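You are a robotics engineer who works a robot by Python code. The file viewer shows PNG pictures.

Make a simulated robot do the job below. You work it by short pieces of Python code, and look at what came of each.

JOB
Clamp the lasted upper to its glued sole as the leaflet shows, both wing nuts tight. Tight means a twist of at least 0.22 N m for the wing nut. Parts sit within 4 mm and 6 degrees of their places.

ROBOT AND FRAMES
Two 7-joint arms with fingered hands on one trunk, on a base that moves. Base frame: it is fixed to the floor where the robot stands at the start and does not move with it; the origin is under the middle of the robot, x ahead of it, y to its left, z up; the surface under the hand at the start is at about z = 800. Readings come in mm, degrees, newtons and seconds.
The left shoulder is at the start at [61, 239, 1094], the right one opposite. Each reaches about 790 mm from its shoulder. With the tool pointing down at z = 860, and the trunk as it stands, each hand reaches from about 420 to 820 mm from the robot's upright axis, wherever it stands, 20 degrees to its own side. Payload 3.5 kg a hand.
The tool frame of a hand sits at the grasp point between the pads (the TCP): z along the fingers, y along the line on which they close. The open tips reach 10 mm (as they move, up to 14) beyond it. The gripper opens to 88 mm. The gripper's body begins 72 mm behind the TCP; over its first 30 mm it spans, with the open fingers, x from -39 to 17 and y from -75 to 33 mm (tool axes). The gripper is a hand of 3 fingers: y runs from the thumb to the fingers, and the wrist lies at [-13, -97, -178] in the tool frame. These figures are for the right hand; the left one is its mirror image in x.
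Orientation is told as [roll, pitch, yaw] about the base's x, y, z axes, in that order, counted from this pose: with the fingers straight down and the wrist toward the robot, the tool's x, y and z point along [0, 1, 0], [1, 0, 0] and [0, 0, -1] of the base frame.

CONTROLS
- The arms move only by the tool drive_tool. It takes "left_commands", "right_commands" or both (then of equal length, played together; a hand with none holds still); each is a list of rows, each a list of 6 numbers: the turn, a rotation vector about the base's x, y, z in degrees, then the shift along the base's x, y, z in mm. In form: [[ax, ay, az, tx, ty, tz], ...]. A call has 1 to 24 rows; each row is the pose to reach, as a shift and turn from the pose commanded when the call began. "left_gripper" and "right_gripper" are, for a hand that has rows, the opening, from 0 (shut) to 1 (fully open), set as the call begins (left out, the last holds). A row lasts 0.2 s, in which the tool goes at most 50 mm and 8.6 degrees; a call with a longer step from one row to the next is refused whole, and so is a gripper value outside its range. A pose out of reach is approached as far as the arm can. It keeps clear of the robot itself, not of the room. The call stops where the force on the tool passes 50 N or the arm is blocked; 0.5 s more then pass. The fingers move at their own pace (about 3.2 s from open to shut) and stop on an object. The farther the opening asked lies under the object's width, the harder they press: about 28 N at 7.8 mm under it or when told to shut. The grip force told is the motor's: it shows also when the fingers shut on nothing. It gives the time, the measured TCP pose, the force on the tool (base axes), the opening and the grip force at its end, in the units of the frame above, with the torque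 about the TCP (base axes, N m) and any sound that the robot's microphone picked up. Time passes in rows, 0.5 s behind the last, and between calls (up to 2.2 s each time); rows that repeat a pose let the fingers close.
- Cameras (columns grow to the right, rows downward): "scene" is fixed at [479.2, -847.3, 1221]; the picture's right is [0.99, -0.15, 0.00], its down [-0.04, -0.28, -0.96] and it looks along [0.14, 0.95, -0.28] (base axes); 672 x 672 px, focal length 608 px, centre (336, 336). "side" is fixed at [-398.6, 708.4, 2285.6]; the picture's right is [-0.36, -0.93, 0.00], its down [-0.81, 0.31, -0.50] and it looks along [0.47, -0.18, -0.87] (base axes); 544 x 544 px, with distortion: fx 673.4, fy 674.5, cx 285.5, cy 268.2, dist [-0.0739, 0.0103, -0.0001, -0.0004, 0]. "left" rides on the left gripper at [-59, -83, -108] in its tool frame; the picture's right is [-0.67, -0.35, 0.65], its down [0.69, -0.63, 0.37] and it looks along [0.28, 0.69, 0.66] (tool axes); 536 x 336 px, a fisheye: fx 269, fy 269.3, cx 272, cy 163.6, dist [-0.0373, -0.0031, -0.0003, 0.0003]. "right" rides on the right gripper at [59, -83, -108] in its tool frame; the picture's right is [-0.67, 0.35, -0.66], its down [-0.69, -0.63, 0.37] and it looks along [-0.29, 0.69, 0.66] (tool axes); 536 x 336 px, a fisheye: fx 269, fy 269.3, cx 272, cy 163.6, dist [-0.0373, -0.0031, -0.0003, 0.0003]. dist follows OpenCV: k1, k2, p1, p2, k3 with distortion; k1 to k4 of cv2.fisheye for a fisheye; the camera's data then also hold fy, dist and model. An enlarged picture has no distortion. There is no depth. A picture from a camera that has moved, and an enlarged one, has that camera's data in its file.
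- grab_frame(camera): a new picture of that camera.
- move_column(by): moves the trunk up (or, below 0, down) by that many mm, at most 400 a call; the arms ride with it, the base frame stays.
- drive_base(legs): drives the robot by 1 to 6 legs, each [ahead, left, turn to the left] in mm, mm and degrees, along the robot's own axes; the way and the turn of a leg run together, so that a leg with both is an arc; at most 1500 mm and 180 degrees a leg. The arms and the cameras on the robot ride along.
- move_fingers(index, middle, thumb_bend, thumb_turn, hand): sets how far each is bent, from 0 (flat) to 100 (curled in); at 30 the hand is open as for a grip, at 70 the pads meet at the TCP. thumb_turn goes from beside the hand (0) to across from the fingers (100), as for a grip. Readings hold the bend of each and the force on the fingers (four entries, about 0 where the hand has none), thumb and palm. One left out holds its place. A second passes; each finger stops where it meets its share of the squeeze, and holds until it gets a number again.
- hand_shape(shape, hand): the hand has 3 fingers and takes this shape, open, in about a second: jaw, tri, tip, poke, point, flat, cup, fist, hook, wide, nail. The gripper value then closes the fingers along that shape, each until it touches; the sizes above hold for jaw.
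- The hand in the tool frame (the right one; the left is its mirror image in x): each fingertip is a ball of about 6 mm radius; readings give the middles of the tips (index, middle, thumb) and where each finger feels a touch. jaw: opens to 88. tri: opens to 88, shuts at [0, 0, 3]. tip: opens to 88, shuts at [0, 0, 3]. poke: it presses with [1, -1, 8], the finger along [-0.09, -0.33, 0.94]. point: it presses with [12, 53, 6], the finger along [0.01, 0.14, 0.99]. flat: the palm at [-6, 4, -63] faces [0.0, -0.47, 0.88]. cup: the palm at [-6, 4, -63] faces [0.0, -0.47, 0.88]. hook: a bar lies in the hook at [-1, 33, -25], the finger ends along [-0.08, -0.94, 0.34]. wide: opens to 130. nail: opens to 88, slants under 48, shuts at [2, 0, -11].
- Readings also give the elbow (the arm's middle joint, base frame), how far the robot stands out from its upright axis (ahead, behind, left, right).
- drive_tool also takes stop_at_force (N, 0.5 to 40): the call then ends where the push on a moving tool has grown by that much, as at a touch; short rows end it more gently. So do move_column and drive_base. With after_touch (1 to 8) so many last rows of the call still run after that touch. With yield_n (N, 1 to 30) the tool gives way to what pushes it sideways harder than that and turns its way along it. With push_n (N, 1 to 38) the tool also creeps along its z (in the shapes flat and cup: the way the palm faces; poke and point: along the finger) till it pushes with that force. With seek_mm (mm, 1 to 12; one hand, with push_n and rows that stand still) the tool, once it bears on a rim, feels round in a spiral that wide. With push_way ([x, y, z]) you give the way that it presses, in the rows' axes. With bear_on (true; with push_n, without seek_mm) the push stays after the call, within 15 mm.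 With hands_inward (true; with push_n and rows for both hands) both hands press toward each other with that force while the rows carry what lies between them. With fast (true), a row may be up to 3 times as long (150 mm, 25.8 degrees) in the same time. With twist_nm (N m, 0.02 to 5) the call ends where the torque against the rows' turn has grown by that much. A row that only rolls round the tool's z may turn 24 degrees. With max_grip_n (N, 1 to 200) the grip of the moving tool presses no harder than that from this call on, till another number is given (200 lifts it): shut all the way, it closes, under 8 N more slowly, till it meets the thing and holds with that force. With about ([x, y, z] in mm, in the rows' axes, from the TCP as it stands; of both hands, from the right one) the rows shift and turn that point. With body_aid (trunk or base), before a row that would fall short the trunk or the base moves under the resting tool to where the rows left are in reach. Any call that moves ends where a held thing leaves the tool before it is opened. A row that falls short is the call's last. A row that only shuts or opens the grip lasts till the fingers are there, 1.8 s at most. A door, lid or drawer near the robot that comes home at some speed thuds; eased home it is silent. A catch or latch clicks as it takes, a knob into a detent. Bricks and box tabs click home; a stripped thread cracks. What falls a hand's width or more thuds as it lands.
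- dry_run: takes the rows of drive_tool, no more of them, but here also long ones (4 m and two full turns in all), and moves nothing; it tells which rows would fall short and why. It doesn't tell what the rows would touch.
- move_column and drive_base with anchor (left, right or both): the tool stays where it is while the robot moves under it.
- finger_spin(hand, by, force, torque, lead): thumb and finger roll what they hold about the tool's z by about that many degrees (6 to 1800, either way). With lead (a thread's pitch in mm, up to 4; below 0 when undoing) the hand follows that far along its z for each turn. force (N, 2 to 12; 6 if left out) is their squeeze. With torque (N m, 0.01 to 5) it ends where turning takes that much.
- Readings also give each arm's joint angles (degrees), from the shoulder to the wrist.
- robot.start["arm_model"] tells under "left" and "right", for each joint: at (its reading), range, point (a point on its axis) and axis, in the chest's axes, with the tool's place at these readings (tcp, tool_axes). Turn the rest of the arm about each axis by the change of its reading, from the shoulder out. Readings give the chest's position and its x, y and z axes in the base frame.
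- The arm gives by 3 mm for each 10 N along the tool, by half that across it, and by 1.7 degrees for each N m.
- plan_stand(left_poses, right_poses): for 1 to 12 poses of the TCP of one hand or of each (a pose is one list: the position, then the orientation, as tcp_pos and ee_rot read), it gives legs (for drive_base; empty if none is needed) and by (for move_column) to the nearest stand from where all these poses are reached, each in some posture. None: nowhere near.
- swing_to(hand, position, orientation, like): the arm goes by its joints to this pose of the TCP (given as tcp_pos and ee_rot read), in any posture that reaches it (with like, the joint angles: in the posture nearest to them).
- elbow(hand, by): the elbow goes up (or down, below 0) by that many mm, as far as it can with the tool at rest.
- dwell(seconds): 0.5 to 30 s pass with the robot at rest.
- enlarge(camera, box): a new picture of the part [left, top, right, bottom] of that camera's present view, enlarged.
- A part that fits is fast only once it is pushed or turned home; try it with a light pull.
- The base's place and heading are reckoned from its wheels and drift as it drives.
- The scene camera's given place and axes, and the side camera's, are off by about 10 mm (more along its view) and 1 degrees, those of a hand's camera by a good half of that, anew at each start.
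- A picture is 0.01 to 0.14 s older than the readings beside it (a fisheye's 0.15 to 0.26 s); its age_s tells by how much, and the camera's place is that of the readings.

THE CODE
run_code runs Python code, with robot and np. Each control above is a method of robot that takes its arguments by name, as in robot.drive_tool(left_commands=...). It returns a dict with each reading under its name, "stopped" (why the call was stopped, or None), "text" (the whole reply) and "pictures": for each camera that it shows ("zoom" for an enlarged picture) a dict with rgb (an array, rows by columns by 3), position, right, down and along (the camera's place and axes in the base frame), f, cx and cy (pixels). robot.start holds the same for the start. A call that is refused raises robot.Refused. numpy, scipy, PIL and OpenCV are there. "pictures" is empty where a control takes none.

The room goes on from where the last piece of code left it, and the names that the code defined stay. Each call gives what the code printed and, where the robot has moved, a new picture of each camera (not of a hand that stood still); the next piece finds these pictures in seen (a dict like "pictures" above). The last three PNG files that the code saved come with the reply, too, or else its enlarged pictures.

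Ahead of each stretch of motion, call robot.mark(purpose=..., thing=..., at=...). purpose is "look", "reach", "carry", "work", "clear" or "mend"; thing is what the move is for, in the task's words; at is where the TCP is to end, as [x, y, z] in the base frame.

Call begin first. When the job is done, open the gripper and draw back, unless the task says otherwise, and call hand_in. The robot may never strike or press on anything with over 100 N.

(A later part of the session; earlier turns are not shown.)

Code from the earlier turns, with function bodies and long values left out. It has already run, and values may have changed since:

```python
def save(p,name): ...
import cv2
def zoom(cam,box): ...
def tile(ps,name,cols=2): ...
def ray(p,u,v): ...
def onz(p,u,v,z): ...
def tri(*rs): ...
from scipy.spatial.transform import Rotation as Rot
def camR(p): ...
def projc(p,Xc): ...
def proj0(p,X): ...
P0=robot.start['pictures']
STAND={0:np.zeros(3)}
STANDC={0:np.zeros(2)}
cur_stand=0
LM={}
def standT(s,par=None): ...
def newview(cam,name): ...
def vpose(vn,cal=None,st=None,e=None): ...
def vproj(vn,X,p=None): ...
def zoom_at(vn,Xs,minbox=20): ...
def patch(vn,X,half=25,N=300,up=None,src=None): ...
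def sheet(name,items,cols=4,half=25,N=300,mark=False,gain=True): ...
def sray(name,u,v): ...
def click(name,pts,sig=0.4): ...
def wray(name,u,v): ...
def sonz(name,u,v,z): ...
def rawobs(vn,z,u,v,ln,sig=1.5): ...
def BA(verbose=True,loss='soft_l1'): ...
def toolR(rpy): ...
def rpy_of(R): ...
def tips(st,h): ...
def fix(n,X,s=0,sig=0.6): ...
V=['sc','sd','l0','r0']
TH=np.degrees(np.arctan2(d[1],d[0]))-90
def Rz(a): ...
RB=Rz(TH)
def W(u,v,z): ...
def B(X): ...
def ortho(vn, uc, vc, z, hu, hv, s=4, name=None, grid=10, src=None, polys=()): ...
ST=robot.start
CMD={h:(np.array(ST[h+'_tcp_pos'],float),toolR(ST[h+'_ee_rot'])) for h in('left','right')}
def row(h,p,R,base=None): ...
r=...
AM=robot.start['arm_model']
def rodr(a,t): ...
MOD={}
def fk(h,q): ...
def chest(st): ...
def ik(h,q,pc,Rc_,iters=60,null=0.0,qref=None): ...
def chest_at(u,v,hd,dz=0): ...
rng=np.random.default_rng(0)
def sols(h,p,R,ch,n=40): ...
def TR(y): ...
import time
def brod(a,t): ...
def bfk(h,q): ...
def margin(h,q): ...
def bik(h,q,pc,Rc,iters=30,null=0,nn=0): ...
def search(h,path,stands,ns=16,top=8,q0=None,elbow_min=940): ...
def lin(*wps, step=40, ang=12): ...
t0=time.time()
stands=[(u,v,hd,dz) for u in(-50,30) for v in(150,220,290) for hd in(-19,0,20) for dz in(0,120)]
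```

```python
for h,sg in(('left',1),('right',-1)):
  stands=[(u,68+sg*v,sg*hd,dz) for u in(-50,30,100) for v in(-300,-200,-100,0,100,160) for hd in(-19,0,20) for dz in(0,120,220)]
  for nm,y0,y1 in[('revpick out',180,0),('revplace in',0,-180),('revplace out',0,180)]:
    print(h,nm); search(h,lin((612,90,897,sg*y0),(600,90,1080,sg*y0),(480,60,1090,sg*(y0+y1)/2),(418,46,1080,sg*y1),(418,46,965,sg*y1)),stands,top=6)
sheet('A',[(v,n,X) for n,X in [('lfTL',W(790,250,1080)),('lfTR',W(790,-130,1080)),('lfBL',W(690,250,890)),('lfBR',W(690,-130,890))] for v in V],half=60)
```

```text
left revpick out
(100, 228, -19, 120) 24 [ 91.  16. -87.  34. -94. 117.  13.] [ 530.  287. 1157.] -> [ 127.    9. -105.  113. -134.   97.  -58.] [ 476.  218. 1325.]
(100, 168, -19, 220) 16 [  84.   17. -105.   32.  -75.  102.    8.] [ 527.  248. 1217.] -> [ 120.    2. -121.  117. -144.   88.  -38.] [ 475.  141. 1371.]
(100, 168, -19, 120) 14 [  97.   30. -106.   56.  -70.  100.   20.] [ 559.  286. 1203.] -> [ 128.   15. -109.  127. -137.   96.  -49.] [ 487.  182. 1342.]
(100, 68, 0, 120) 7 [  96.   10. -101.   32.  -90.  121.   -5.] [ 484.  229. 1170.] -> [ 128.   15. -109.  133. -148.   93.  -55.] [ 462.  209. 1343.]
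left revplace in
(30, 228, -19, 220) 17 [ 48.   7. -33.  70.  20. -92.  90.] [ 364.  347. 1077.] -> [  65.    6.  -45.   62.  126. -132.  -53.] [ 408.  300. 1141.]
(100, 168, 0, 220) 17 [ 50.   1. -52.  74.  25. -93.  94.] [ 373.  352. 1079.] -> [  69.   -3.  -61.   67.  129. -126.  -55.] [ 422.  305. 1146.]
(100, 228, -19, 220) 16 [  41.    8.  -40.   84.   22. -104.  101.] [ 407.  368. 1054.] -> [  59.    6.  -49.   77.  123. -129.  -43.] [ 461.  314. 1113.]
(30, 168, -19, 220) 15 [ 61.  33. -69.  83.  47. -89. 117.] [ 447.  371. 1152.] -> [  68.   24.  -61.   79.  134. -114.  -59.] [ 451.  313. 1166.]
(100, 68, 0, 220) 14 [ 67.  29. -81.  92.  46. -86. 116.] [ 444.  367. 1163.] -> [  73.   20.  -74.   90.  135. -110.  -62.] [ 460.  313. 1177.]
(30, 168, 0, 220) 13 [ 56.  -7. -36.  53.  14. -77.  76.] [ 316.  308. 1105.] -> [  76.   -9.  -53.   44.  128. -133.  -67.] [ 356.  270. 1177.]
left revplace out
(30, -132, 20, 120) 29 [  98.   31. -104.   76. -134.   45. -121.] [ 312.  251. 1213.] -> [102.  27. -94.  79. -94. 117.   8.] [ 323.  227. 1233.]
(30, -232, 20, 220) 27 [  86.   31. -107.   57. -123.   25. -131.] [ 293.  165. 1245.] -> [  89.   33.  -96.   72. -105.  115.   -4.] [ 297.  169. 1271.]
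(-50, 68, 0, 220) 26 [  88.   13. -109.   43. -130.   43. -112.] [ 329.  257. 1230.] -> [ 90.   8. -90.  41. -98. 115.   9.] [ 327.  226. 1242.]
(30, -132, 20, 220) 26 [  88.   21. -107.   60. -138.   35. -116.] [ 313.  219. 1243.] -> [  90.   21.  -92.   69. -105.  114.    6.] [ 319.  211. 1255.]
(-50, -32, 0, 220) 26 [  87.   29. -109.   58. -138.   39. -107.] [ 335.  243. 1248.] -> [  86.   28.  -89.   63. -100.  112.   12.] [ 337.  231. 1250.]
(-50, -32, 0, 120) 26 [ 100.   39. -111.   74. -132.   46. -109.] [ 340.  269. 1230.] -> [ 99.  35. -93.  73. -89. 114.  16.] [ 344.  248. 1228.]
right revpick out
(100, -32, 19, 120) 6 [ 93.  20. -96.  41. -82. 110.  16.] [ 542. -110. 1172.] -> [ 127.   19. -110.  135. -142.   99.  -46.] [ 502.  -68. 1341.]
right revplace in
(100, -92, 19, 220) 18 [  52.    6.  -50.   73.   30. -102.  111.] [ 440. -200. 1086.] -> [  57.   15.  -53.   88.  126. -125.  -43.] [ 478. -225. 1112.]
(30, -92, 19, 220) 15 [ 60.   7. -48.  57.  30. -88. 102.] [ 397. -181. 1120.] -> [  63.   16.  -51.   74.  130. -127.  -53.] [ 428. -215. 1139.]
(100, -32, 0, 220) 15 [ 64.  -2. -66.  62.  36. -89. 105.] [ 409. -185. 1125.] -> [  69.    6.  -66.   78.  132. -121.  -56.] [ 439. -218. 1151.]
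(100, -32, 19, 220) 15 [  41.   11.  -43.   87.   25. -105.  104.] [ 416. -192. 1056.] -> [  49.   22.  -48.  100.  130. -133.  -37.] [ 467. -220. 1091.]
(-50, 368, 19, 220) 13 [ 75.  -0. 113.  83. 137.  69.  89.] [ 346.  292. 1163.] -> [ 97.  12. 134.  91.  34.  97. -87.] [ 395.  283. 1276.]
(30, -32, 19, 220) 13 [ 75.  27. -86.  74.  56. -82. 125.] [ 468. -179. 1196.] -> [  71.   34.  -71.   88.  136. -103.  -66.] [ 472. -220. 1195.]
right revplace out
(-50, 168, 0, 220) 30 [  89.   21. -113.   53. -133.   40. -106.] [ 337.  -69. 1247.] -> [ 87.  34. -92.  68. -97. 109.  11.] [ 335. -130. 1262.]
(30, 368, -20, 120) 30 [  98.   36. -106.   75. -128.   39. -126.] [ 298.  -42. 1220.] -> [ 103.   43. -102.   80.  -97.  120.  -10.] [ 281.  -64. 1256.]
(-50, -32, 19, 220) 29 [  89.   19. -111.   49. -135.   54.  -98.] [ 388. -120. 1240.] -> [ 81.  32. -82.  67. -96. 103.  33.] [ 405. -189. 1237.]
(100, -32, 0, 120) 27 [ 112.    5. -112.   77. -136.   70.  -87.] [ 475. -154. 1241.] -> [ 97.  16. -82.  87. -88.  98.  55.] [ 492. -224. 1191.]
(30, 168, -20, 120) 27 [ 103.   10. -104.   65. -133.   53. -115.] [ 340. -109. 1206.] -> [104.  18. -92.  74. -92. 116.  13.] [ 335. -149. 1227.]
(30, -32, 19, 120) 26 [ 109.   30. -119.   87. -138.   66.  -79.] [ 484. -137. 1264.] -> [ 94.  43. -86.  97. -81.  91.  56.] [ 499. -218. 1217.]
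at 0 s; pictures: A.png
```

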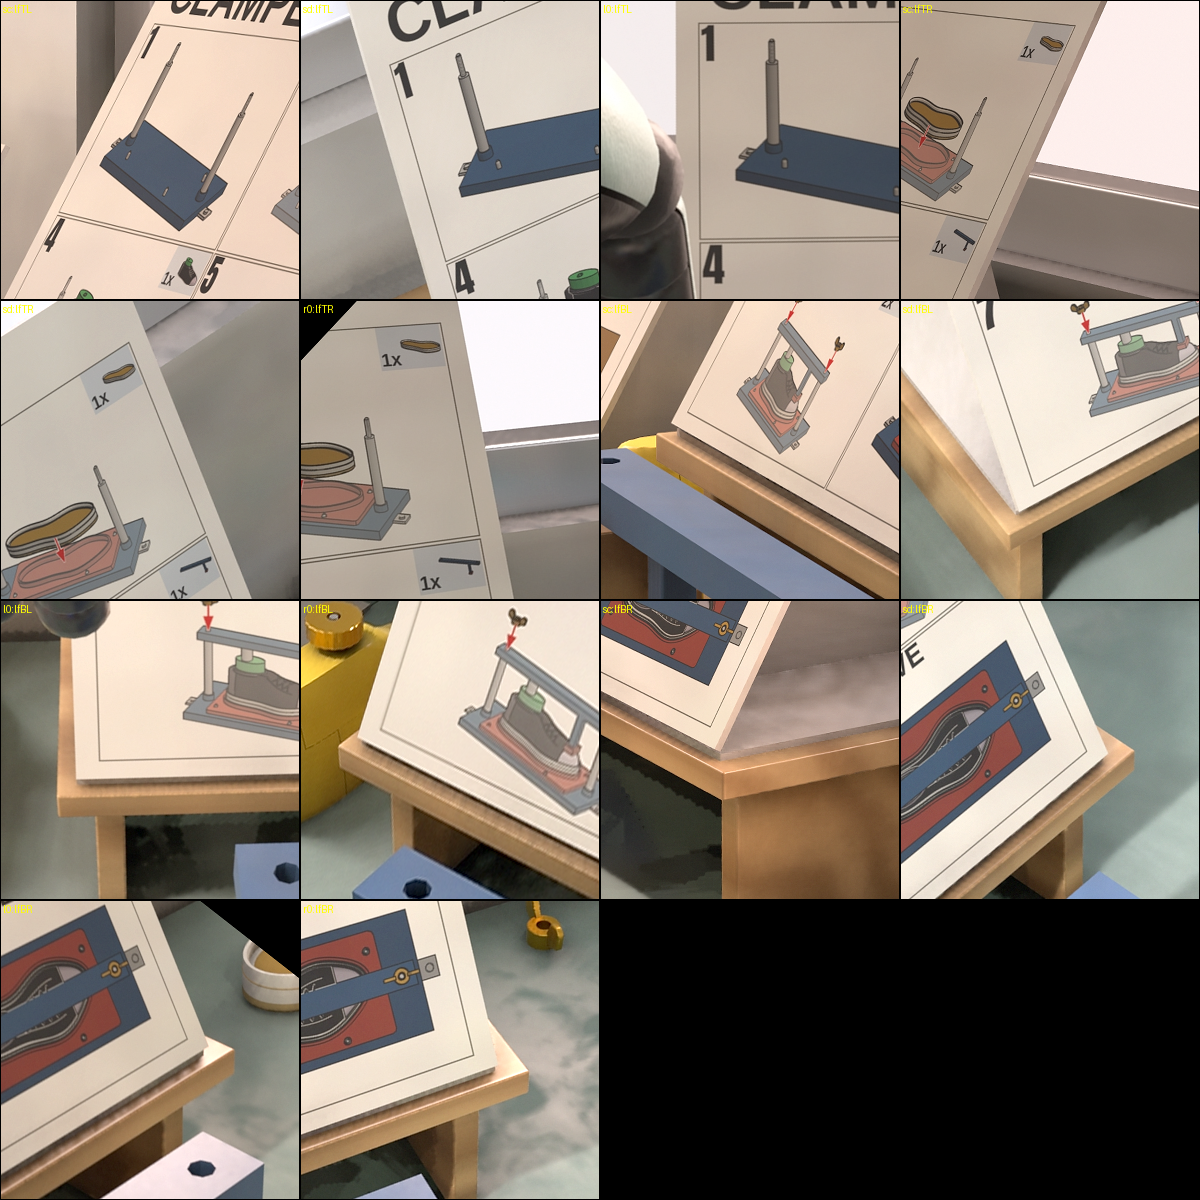

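```python
click('A',[(149,26),(390,64),(700,25),(1076,25),(130,343),(444,324),(689,417),(1032,488),(99,761),(382,737),(711,726),(1078,758),(186,1044),(474,1055)],0.5)
BA(['lfTL','lfTR','lfBL','lfBR','postL'])
for n in ['lfTL','lfTR','lfBL','lfBR']: print(n,B(LM[n]))
qR=ST['right_joint angles']
print('sole'); search('right',lin((765,-390,1000,0),(765,-390,820,0)),[(u,v,hd,dz) for u in(60,100,140) for v in(-250,-150,-50) for hd in(-20,0,20) for dz in(-60,0)],q0=[110,33,-100,50,-130,60,-115],top=20)
print('sole place'); search('right',lin((418,68,1020,0),(418,68,845,0)),[(u,v,hd,dz) for u in(-30,60,100,140) for v in(-250,-150,-50,100,200) for hd in(-20,0,20) for dz in(0,)],q0=qR,top=40)
print('upper'); search('left',lin((545,500,950,0),(545,500,850,0),(545,500,1050,0),(418,80,1060,0),(418,80,880,0)),[(u,v,hd,dz) for u in(-30,60,100) for v in(-50,50,150,220) for hd in(0,20) for dz in(0,)],q0=[110,33,-100,50,-130,60,-115],top=20)
```

```text
1222.] -> [  97.   63. -104.   93. -136.   48. -118.] [ 476. -566. 1136.]
(60, -250, 20, 0) 27 [ 114.   83. -102.   93. -121.   70. -138.] [ 463. -601. 1212.] -> [  93.   74. -104.   91. -137.   51. -113.] [ 494. -583. 1138.]
(100, -250, 20, -60) 26 [ 122.   88.  -99.  100. -122.   82. -143.] [ 480. -620. 1170.] -> [ 100.   83. -103.  105. -138.   61. -115.] [ 509. -613. 1112.]
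(100, -250, 0, -60) 26 [ 124.   52. -100.   77. -109.   71. -146.] [ 446. -585. 1187.] -> [ 107.   48. -104.   81. -125.   56. -124.] [ 475. -587. 1103.]
(60, -250, 20, -60) 25 [ 121.   83. -101.   89. -118.   77. -147.] [ 457. -597. 1171.] -> [ 100.   78. -103.   94. -131.   57. -121.] [ 483. -593. 1107.]
(100, -150, 20, 0) 25 [ 110.  101.  -98.  103. -120.   68. -147.] [ 438. -573. 1200.] -> [  88.   91. -104.  101. -139.   44. -114.] [ 478. -554. 1152.]
(60, -250, 0, 0) 25 [ 117.   46. -102.   66. -107.   63. -147.] [ 431. -561. 1209.] -> [ 100.   38. -105.   63. -120.   47. -129.] [ 451. -551. 1113.]
(140, -250, -20, 0) 25 [ 122.   24.  -98.   62. -104.   62. -147.] [ 429. -559. 1211.] -> [ 106.   15. -105.   59. -118.   47. -130.] [ 448. -550. 1109.]
(140, -250, 0, 0) 24 [ 120.   58. -101.   93. -119.   68. -131.] [ 481. -614. 1231.] -> [ 102.   49. -105.   91. -140.   56. -110.] [ 513. -601. 1136.]
(100, -150, 0, 0) 24 [ 116.   65. -103.   83. -110.   61. -148.] [ 425. -550. 1217.] -> [  98.   57. -105.   80. -126.   44. -126.] [ 454. -541. 1129.]
(140, -150, 0, -60) 22 [ 124.   71. -101.   91. -110.   70. -150.] [ 434. -569. 1185.] -> [ 104.   67. -104.   96. -129.   52. -125.] [ 465. -572. 1110.]
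(60, -150, 20, 0) 21 [ 112.   95. -102.   92. -115.   64. -151.] [ 423. -551. 1203.] -> [  90.   85. -105.   90. -129.   40. -122.] [ 459. -533. 1146.]
(140, -250, 20, -60) 20 [ 122.   93.  -96.  111. -126.   87. -140.] [ 504. -638. 1166.] -> [ 100.   87. -102.  115. -144.   66. -111.] [ 535. -629. 1114.]
(100, -250, 20, 0) 19 [ 115.   88. -100.  104. -126.   74. -134.] [ 486. -623. 1212.] -> [  93.   79. -104.  102. -145.   56. -107.] [ 522. -602. 1144.]
(140, -150, 20, -60) 18 [ 115.  107.  -91.  110. -121.   82. -154.] [ 451. -588. 1145.] -> [  95.  102. -102.  114. -137.   53. -121.] [ 477. -581. 1118.]
(140, -150, 20, 0) 18 [  98.  107.  -83.  113. -124.   72. -144.] [ 452. -591. 1194.] -> [  78.   96.  -93.  112. -146.   49. -111.] [ 495. -575. 1149.]
(60, -250, 0, -60) 17 [ 122.   45. -101.   61. -104.   70. -155.] [ 423. -553. 1174.] -> [ 106.   42. -104.   67. -116.   52. -134.] [ 446. -559. 1090.]
(140, -150, -20, 0) 16 [ 119.   36. -100.   66. -100.   58. -156.] [ 409. -521. 1212.] -> [ 103.   28. -105.   63. -114.   42. -138.] [ 430. -515. 1114.]
sole place
(100, -150, 20, 0) 29 [ 140.   20.  -88.  105. -121.  111.  -85.] [ 457. -180. 1292.] -> [ 123.    6. -102.  104. -135.  101.  -65.] [ 474. -127. 1185.]
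(60, -150, 20, 0) 28 [ 138.   23.  -91.  103. -122.  107.  -89.] [ 431. -194. 1289.] -> [ 122.   10. -104.  102. -136.   98.  -69.] [ 451. -145. 1183.]
(-30, -150, 20, 0) 27 [ 134.   28.  -96.   94. -123.  100.  -99.] [ 366. -218. 1274.] -> [ 117.   18. -106.   94. -137.   91.  -80.] [ 390. -180. 1173.]
(-30, -50, 0, 0) 25 [ 135.   23.  -91.   97. -124.   93. -104.] [ 315. -222. 1273.] -> [ 119.   12. -104.   96. -139.   84.  -84.] [ 345. -188. 1174.]
(140, -150, 20, 0) 24 [ 141.   16.  -84.  106. -122.  115.  -82.] [ 482. -163. 1292.] -> [ 125.    1. -100.  105. -135.  105.  -62.] [ 494. -109. 1182.]
(60, -50, 0, 0) 23 [ 138.   21.  -85.  110. -124.  101.  -93.] [ 390. -208. 1289.] -> [ 124.    7. -102.  109. -141.   93.  -72.] [ 419. -158. 1188.]
(100, -50, 0, 0) 22 [ 140.   19.  -82.  114. -124.  105.  -89.] [ 423. -196. 1294.] -> [ 126.    3. -100.  113. -142.   97.  -68.] [ 449. -139. 1191.]
(-30, -250, 20, 0) 22 [ 133.    8.  -96.   62. -121.  101. -111.] [ 321. -229. 1237.] -> [ 116.   -1. -104.   62. -130.   89.  -94.] [ 335. -209. 1135.]
(140, -50, 0, 0) 22 [ 141.   16.  -78.  117. -124.  110.  -85.] [ 455. -180. 1295.] -> [ 128.   -1.  -98.  116. -141.  101.  -63.] [ 475. -118. 1192.]
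(-30, 100, -20, 0) 20 [ 133.   28.  -90.  104. -122.   80. -113.] [ 231. -207. 1271.] -> [ 118.   16. -103.  103. -144.   73.  -92.] [ 273. -184. 1174.]
(60, -250, 20, 0) 18 [ 138.    5.  -92.   72. -122.  108. -101.] [ 386. -219. 1254.] -> [ 121.   -5. -101.   72. -131.   96.  -84.] [ 400. -191. 1149.]
(-30, -50, 20, 0) 18 [ 133.   46.  -96.  117. -127.  101.  -94.] [ 386. -210. 1286.] -> [ 116.   34. -109.  117. -146.   93.  -73.] [ 420. -157. 1189.]
(-30, -150, 0, 0) 16 [ 136.    4.  -89.   70. -121.   95. -112.] [ 289. -227. 1243.] -> [ 120.   -7. -101.   69. -132.   83.  -95.] [ 307. -206. 1142.]
(60, -50, 20, 0) 16 [ 137.   40.  -90.  126. -124.  109.  -82.] [ 457. -175. 1303.] -> [ 121.   23. -107.  126. -145.  101.  -60.] [ 485. -102. 1198.]
(100, -250, 20, 0) 15 [ 140.    3.  -89.   75. -121.  110.  -98.] [ 410. -211. 1258.] -> [ 123.   -8. -100.   74. -131.   99.  -81.] [ 423. -180. 1152.]
(60, -150, 0, 0) 14 [ 141.    4.  -84.   84. -123.  102. -101.] [ 363. -221. 1264.] -> [ 125.   -9.  -98.   83. -134.   91.  -83.] [ 381. -189. 1161.]
(60, -50, -20, 0) 14 [ 141.    4.  -79.   94. -124.   94. -104.] [ 318. -223. 1268.] -> [ 127.   -9.  -96.   93. -139.   84.  -85.] [ 344. -190. 1171.]
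(-30, 200, -20, 0) 13 [ 128.   45.  -91.  114. -124.   77. -118.] [ 198. -196. 1264.] -> [ 111.   34. -104.  114. -151.   70.  -98.] [ 247. -182. 1167.]
(100, -50, 20, 0) 13 [ 138.   35.  -86.  128. -122.  113.  -78.] [ 488. -152. 1305.] -> [ 122.   17. -105.  128. -143.  105.  -54.] [ 509.  -74. 1198.]
(-30, -50, -20, 0) 13 [ 138.    1.  -84.   75. -121.   86. -117.] [ 238. -216. 1245.] -> [ 122.  -10.  -98.   74. -133.   75.  -99.] [ 260. -197. 1147.]
(140, -50, 20, 0) 12 [ 139.   30.  -81.  129. -121.  117.  -73.] [ 516. -126. 1306.] -> [ 124.   11. -102.  129. -141.  108.  -50.] [ 528.  -46. 1195.]
(60, 100, -20, 0) 12 [ 135.   31.  -84.  122. -126.   89. -101.] [ 309. -218. 1287.] -> [ 121.   16. -104.  121. -152.   84.  -79.] [ 360. -174. 1191.]
(-30, 100, 0, 0) 11 [ 132.   51.  -94.  123. -127.   89. -103.] [ 301. -219. 1282.] -> [ 115.   38. -109.  123. -153.   84.  -81.] [ 354. -178. 1188.]
(100, 100, -20, 0) 10 [ 136.   31.  -81.  129. -127.   94.  -97.] [ 345. -215. 1292.] -> [ 123.   13. -104.  128. -154.   89.  -73.] [ 399. -159. 1198.]
(140, 100, -20, 0) 7 [ 135.   30.  -75.  134. -128.  101.  -93.] [ 389. -208. 1290.] -> [ 125.   10. -103.  134. -156.   95.  -68.] [ 439. -139. 1199.]
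(60, 100, 0, 0) 3 [ 134.   50.  -86.  138. -128.  100.  -93.] [ 387. -208. 1293.] -> [ 119.   31. -110.  137. -158.   96.  -68.] [ 445. -136. 1198.]
(60, 200, -20, 0) 2 [ 129.   51.  -86.  133. -128.   85. -108.] [ 266. -216. 1275.] -> [ 113.   36. -107.  133. -162.   83.  -87.] [ 332. -186. 1178.]
(-30, 200, 0, 0) 1 [ 126.   72.  -93.  134. -130.   88. -113.] [ 257. -219. 1256.] -> [ 106.   60. -108.  134. -163.   83.  -91.] [ 317. -193. 1168.]
upper
(-30, 220, 0, 0) 22 [ 111.   82. -102.  109. -124.   59. -135.] [ 231.  686. 1202.] -> [ 122.   11. -100.   94. -136.   86.  -89.] [ 339.  347. 1190.]
(60, 220, 0, 0) 11 [ 104.   95.  -93.  130. -134.   67. -130.] [ 262.  721. 1193.] -> [ 124.    8.  -95.  106. -141.   98.  -80.] [ 418.  326. 1195.]
(-30, 150, 0, 0) 10 [ 109.   90. -103.  104. -116.   53. -147.] [ 199.  638. 1197.] -> [ 120.   24. -101.  109. -142.   87.  -86.] [ 352.  341. 1199.]
(60, 150, 0, 0) 7 [  96.  105.  -88.  125. -124.   59. -143.] [ 214.  667. 1189.] -> [ 120.   19.  -96.  122. -148.  103.  -79.] [ 439.  317. 1193.]
(-30, 150, 20, 0) 4 [ 114.   54. -104.   82. -102.   47. -155.] [ 185.  603. 1200.] -> [ 129.    1. -101.   88. -128.   70.  -94.] [ 262.  333. 1203.]
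(100, 220, 0, 0) 4 [  98.  101.  -86.  139. -136.   70. -128.] [ 273.  732. 1190.] -> [ 125.    4.  -93.  110. -142.  104.  -77.] [ 451.  310. 1193.]
(100, 150, 0, 0) 0 [  92.  112.  -84.  133. -125.   58. -141.] [ 217.  670. 1194.] -> [ 121.   15.  -94.  126. -149.  109.  -75.] [ 474.  295. 1192.]
at 0 s; pictures: none, as the robot has not moved
```

```python
def upd(r,show=('left','right')):
    global ST
    ST={**ST,**{k:v for k,v in r.items() if k!='pictures'}}
    known=set(robot.start.keys())
    print('t',r.get('time'),'stopped',r['stopped'],{k:v for k,v in r.items() if k not in known})
    for h in show:
        p,R=pose(h); e=rpy_of(RB.T@R)
        print(h,'B',B(p),'rpy',e,'F',B(ST[h+'_ft_force']),'M',B(ST[h+'_moment']),'open',ST[h+'_opening'],'grip',ST[h+'_grip_force'],'\n   q',np.round(ST[h+'_joint angles']),'el',B(ST[h+'_elbow']).round(),'tips',np.array(ST[h+'_fingertips']).tolist(),'ff',ST[h+'_finger forces'])
    return r
def pose(h):
    Rs,ts=standT(cur_stand); return Rs@np.array(ST[h+'_tcp_pos'],float)+ts,Rs@toolR(ST[h+'_ee_rot'])
def rep(p,R=None):
    Rs,ts=standT(cur_stand); q=Rs.T@(np.array(p)-ts)
    return q if R is None else (q,Rs.T@R)
def mark(purpose,thing,p): robot.mark(purpose=purpose,thing=thing,at=[round(float(x),1) for x in rep(p)])
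def rowto(h,p,R):
    p0,Rc=pose(h); Rs,_=standT(cur_stand)
    return [float(x) for x in np.r_[Rs.T@Rot.from_matrix(R@Rc.T).as_rotvec(degrees=True),Rs.T@(np.array(p)-p0)]]
def base_now():
    x,y,hd=ST['robot x, y, heading']; Rs,ts=standT(cur_stand); p=B(Rs@np.array([x,y,0])+ts)
    return p[0],p[1],hd+np.degrees(STAND[cur_stand][2])-TH
def leg_to(u,v,hd):
    u0,v0,h0=base_now(); th=hd-h0; d=Rz(-(h0+th/2))@np.array([u-u0,v-v0,0])/np.sinc(np.radians(th/2)/np.pi)
    return [float(d[0]),float(d[1]),float(th)]
def new_stand():
    global cur_stand
    Rs,ts=standT(cur_stand); c=np.array(ST['robot x, y, heading'][:2],float); e=STAND[cur_stand]
    cur_stand=max(STAND)+1; STANDC[cur_stand]=c; STAND[cur_stand]=np.r_[(Rs@np.r_[c,0]+ts)[:2]-c,e[2]]
o=search('left',lin((422.8,720.5,930,184),(422.8,720.5,820,184),(422,720,930,184),(450,400,1020,92),(420,68,1020,0),(420,68,836,0)),[(-40,220,0,0)],ns=40)
like=o[0][2][0]
hover=W(422.8,720.5,930)
mark('reach','red sole pad',W(422.8,720.5,821))
print(leg_to(-40,220,0))
upd(robot.drive_base(legs=[leg_to(-40,220,0)])); new_stand(); print(base_now())
p,R=rep(hover,TR(184.05))
try:
    upd(robot.swing_to(hand='left',position=p.tolist(),orientation=rpy_of(R).tolist(),like=like.tolist()))
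except robot.Refused as ex: print(ex)
```

```text
(-40, 220, 0, 0) 24 [ 107.   76. -118.   61. -111.  140.  -53.] [ 246.  674. 1182.] -> [ 117.    6. -103.   87. -139.   83.  -89.] [ 330.  331. 1154.]
[-76.07080917194523, 209.20129805693057, 19.23273975512621]
t 2.3 stopped None {}
left B [ 275.03  645.09 1118.  ] rpy [-0.1   0.2   0.97] F [-0.24  0.83  0.3 ] M [ 0.   -0.02  0.04] open 87.7 grip 0.2 
   q [ -34.   86.   89.  125.  139. -113.   65.] el [ -27.  760. 1124.] tips [[-5.1, 49.2, 2.2], [8.4, 50.0, 2.4], [-0.8, -49.8, 1.3]] ff [0.1, 0.1, 0.0, 0.0, 0.0, 0.1]
right B [ 395.76  314.25 1106.1 ] rpy [-0.1   0.2   1.07] F [ 1.26 -0.02 -0.1 ] M [0.02 0.03 0.  ] open 87.8 grip 0.0 
   q [ 141.   33.  -86.   99. -118.  100. -115.] el [ 283.   13. 1314.] tips [[5.6, 49.4, 1.9], [-9.5, 49.3, 3.2], [0.2, -49.9, 0.3]] ff [0.0, 0.0, 0.1, 0.0, 0.0, 0.1]
(np.float64(-39.44228209589404), np.float64(222.8366136501538), np.float64(0.9672602448737919))
t 7.0 stopped None {}
left B [423.43 722.32 929.5 ] rpy [   0.3     0.   -175.93] F [0.36 1.04 0.3 ] M [-0.02  0.03  0.01] open 87.9 grip 0.1 
   q [ 108.   75. -119.   61. -110.  140.  -53.] el [ 242.  676. 1188.] tips [[-5.1, 49.2, 2.2], [8.4, 50.0, 2.4], [-0.8, -49.8, 1.3]] ff [0.0, 0.1, 0.1, 0.0, 0.0, 0.0]
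right B [ 395.7   314.37 1106.2 ] rpy [-0.1   0.1   1.07] F [ 0.14 -1.11 -0.5 ] M [-0.01  0.04 -0.05] open 87.8 grip 0.0 
   q [ 140.   33.  -85.   99. -119.  101. -115.] el [ 286.   12. 1311.] tips [[5.6, 49.4, 1.9], [-9.5, 49.3, 3.2], [0.2, -49.9, 0.3]] ff [0.1, 0.1, 0.1, 0.0, 0.1, 0.0]
at 7 s; pictures: scene, right, left, side
```

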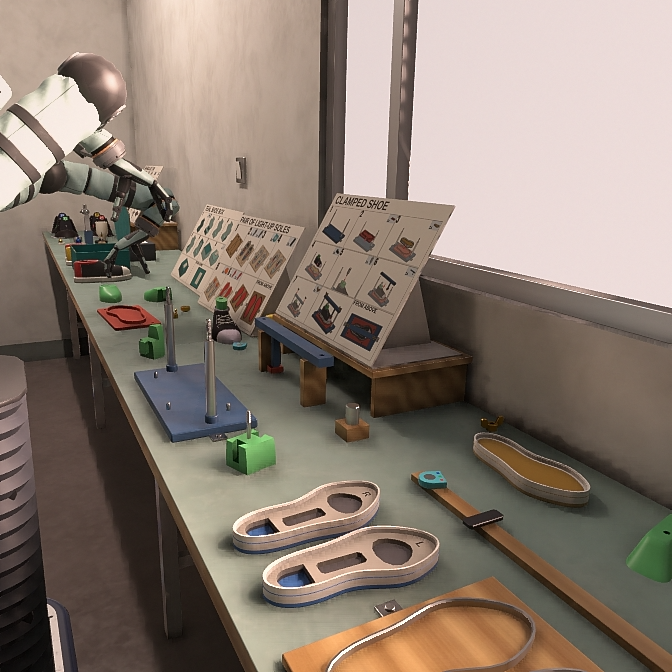

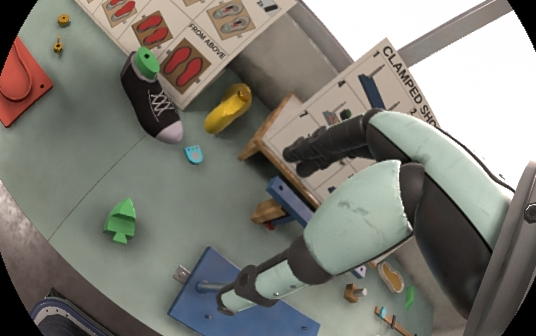

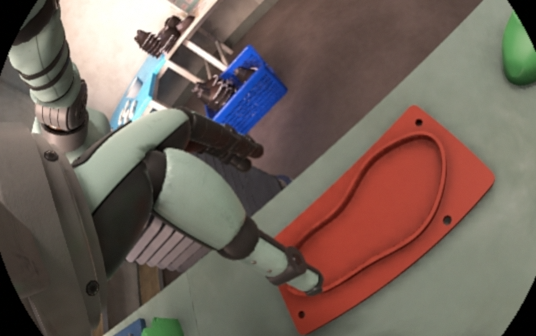

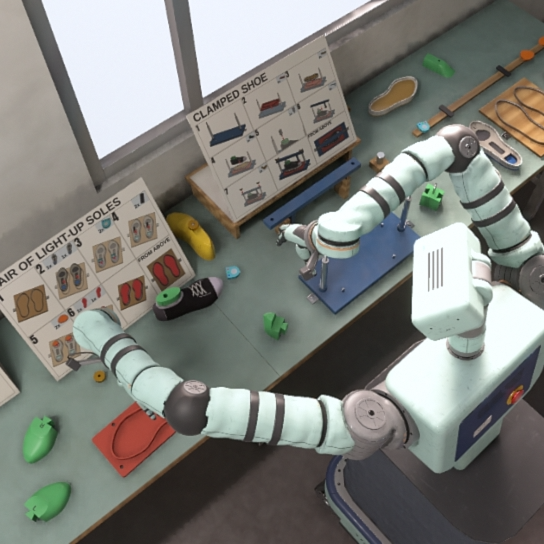

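```python
a=np.asarray(P0['side']['rgb']).astype(float); b=np.asarray(seen['side']['rgb']).astype(float)
d=np.clip(np.abs(a-b*a.mean()/b.mean())*4,0,255)
z=zoom('side',[140,200,280,340])
tile([cv2.resize(d,None,fx=1.5,fy=1.5),cv2.resize(np.asarray(z['rgb']),None,fx=1.5,fy=1.5)],'B.png')
newview('left','l1'); newview('right','r1')
LM['phN']=W(465.2,794.2,810)
sheet('A',[('l1',n) for n in('phH','phT','phN')]+[('sd','phN'),('sc','phN')]+[('r1',n) for n in('phH','beamL','beamR','pin','pinF','pinL','postL','lfTL','lfBL')]+[(v,'L1'+n,tips(ST,'left')[i]) for v in('sc','sd') for i,n in enumerate('imt')],half=20,mark=True,cols=5)
```

```text
at 7 s; pictures: B.png, A.png
```

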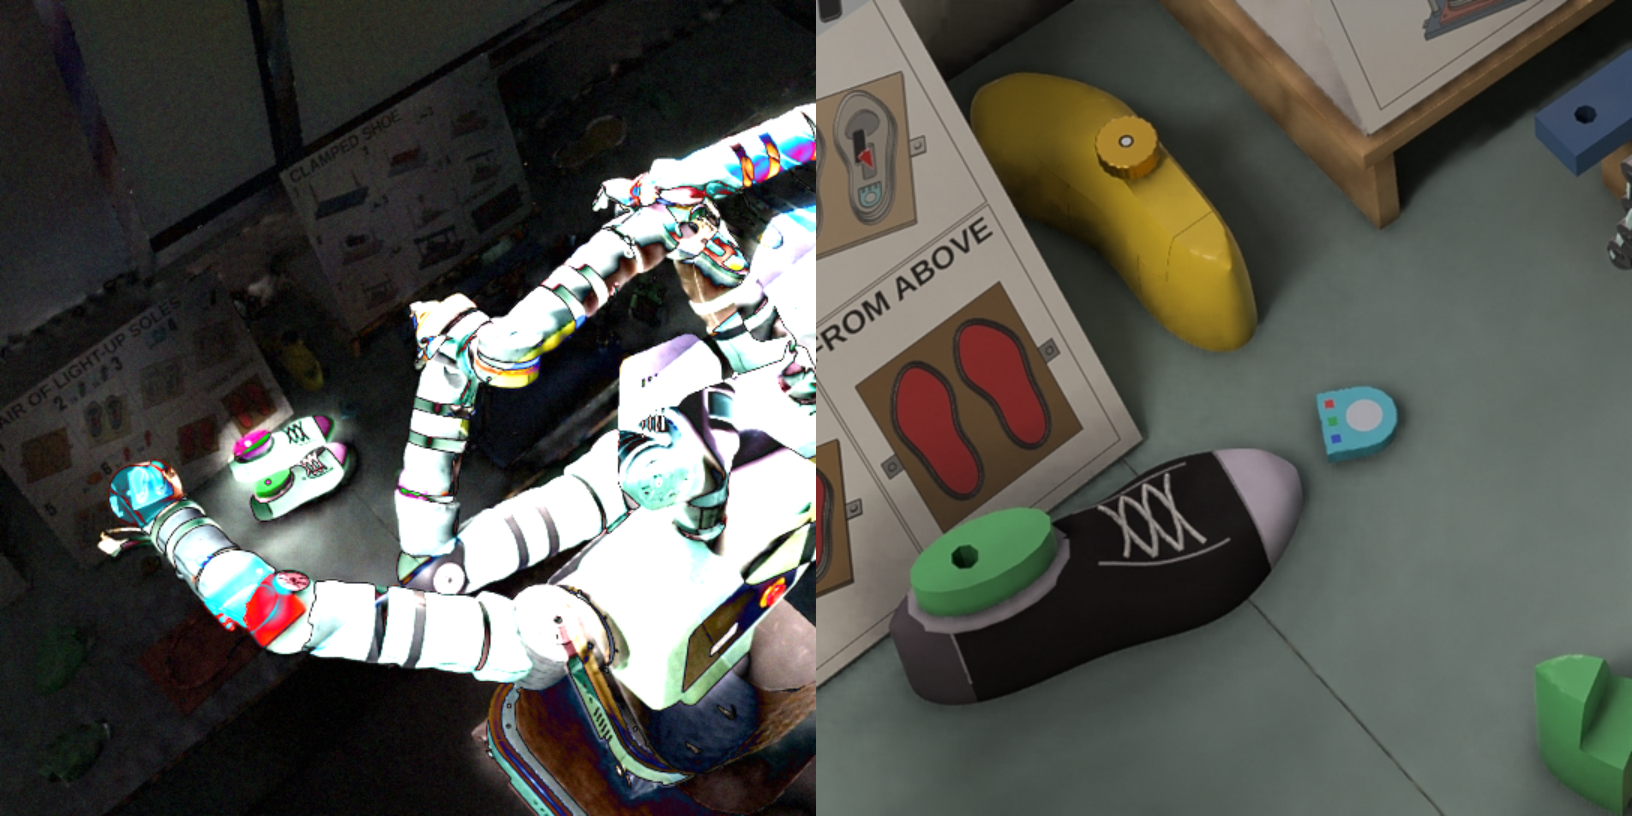

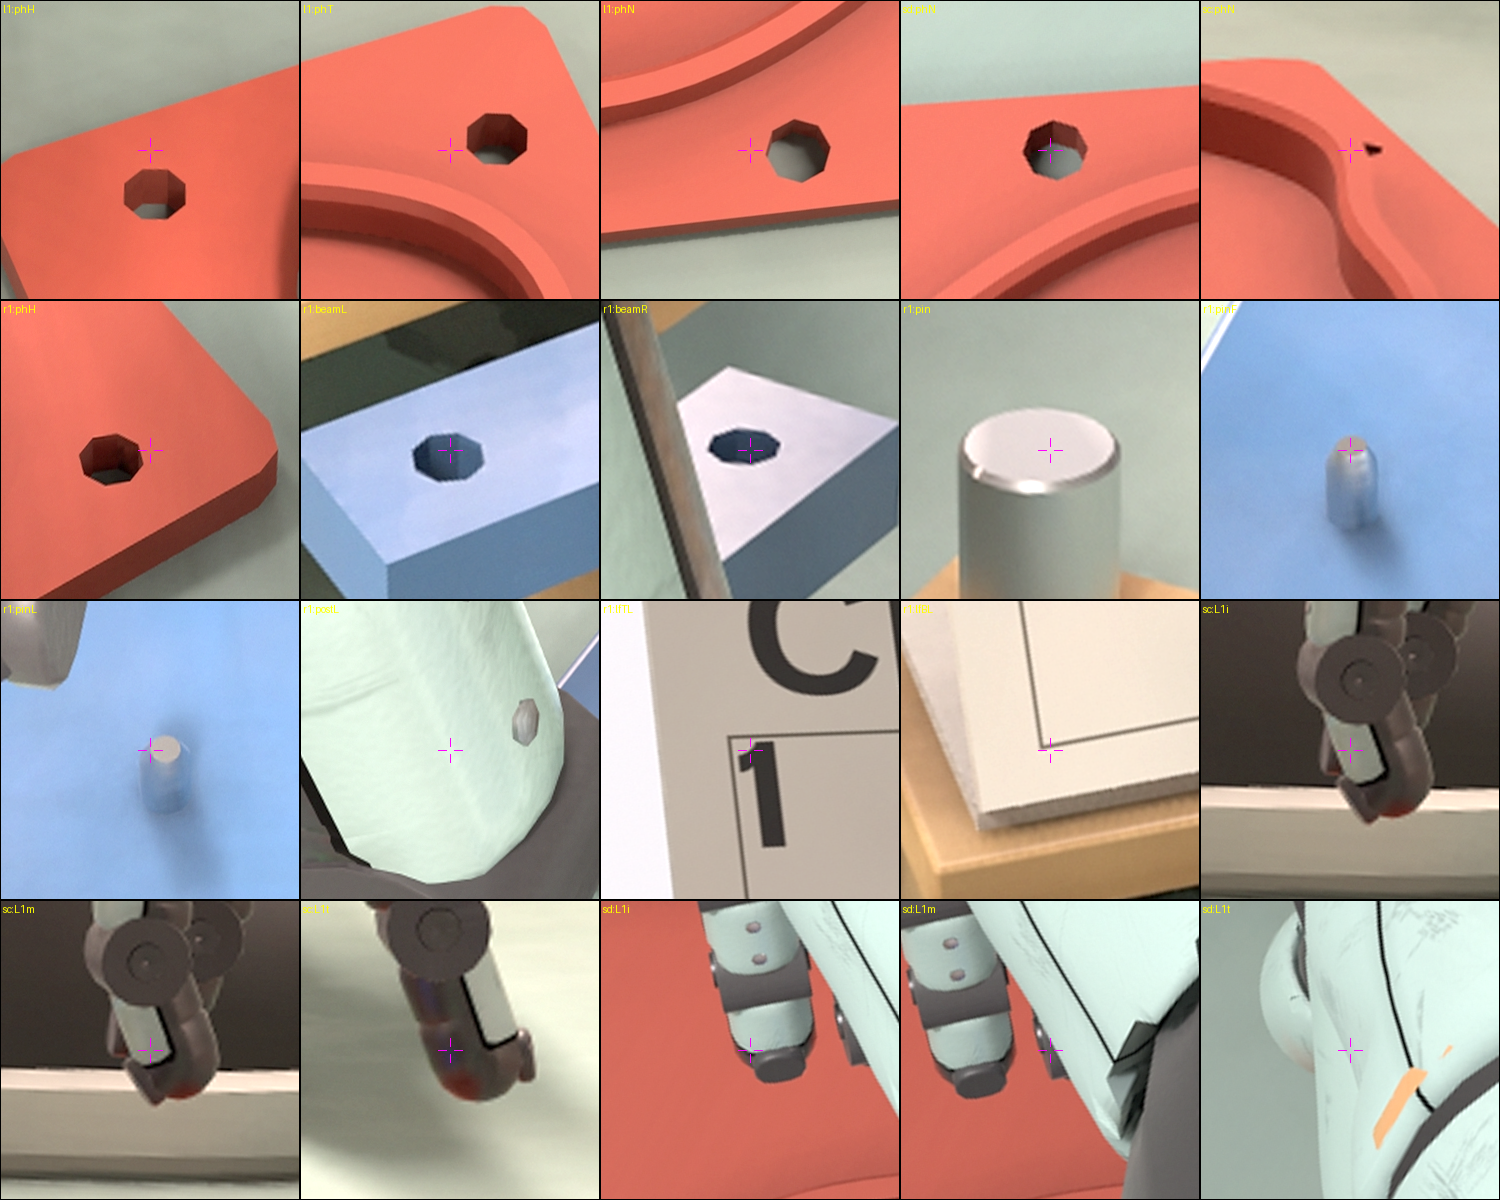

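```python
click('A',[(155,194),(497,139),(798,151),(1055,150),(111,459),(448,457),(744,446),(1039,445),(1352,445),(165,749)],0.2)
click('A',[(729,737),(1042,747)],0.3); click('A',[(181,1062),(479,1060),(771,1040)],0.6)
for i,n in enumerate('imt'): fix('L1'+n,tips(ST,'left')[i],cur_stand)
BA(['phH','phT','phN','pinL','pinN','pinF','postL','postR','beamL','pin','L1i','L1m','L1t'])
for n in ['phH','phT','phN','pinL','pinN','pinF','postL','postR']: print(n,B(LM[n]))
print(B(pose('left')[0]),base_now())
path=lin((422.8,720.5,821,184),(422,720,930,184),(450,400,1020,92),(420,68,1020,0),(420,68,836,0),step=100,ang=12)
def rows_for(h,path):
    rows=[rowto(h,p,R) for p,R in path]
    for i in range(1,len(rows)):   # keep the rotation vector continuous past 180 degrees
        a=np.array(rows[i][:3]); n=np.linalg.norm(a)
        if n>1:
            b=a*(1-360/n)
            if np.linalg.norm(b-rows[i-1][:3])<np.linalg.norm(a-rows[i-1][:3]): rows[i][:3]=b.tolist()
    return rows
lr=rows_for('left',path); rr=[rowto('right',W(400,-200,1100),TR(-10))]*len(lr)
print(len(lr),robot.dry_run(left_commands=lr,right_commands=rr)['text'])
```

```text
cost 76.8 obs 80
scene [ 0.7   0.38 -1.22] [-8.24  8.13 -0.54] +- [1.8  1.04 1.78]
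side [ 0.74 -0.13  0.5 ] [-0.35  1.25  3.21] +- [2.69 2.21 2.07]
left [ 0.51 -0.75 -0.06] [ 3.55  3.67 -9.79] +- [0.65 0.5  0.6 ]
right [-0.31  0.1  -0.04] [-2.5  -1.1   3.84] +- [0.58 0.56 0.52]
stand 1 [3.23 4.17] -0.37 +- [1.02 1.05] 0.08
L1i [122.48 809.07 927.02] +- [1.16 0.99 0.61] sd:0.8
L1m [128.27 796.46 926.53] +- [1.11 1.1  0.55] sc:0.8
L1t [216.6  843.69 927.93] +- [1.11 1.09 0.5 ] sc:0.5
beamL [513.85 395.66 903.92] +- [0.46 0.42 0.55] sc:0.2 sd:0.1 l0:0.0 r0:0.1 r1:0.1
phH [236.13 750.38 810.01] +- [0.87 0.77 0.56] sc:0.1 sd:0.0 l1:0.1 r1:0.1
phN [184.19 907.55 809.74] +- [1.11 0.97 0.84] l1:0.1 sd:0.1
phT [ 84.54 914.34 810.03] +- [1.17 1.04 0.56] sc:0.1 sd:0.1 l1:0.1
pin [639.08  28.73 853.15] +- [0.75 0.66 0.62] sc:0.1 sd:0.2 l0:0.1 r0:0.1 r1:0.2
pinF [443.8  115.19 829.32] +- [0.56 0.46 0.56] sc:0.1 sd:0.1 l0:0.1 r0:0.1 r1:0.1
pinL [304.1  289.36 829.32] +- [0.47 0.41 0.56] sc:0.1 sd:0.0 l0:0.1 r1:0.1
pinN [345.07 129.12 829.28] +- [0.53 0.47 0.56] sc:0.2 sd:0.1 l0:0.1 r0:0.1
postL [329.14 332.59 985.67] +- [0.38 0.37 0.42] sc:0.1 sd:0.1 l0:0.1
postR [418.18  71.58 985.64] +- [0.48 0.47 0.43] sc:0.1 sd:0.1 l0:0.0 r0:0.2
phH [469.03 631.54 810.01]
phT [379.55 836.12 810.03]
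phN [471.47 797.04 809.74]
pinL [382.14 173.71 829.32]
pinN [368.33   8.89 829.28]
pinF [457.04 -36.63 829.32]
postL [419.97 206.34 985.67]
postR [418.55 -69.43 985.64]
[431.04 722.23 929.5 ] (np.float64(-34.89681618974632), np.float64(225.46278600282653), np.float64(0.600672878346515))
21 every row is in reach
left fingertips at the last pose, as now bent (base frame): [[419.0, 210.0, 835.0], [415.0, 224.0, 833.0], [324.0, 182.0, 835.0]]
right fingertips at the last pose, as now bent (base frame): [[489.0, -46.0, 1100.0], [492.0, -60.0, 1099.0], [392.0, -68.0, 1101.0]]
at 7 s; pictures: scene, side
```

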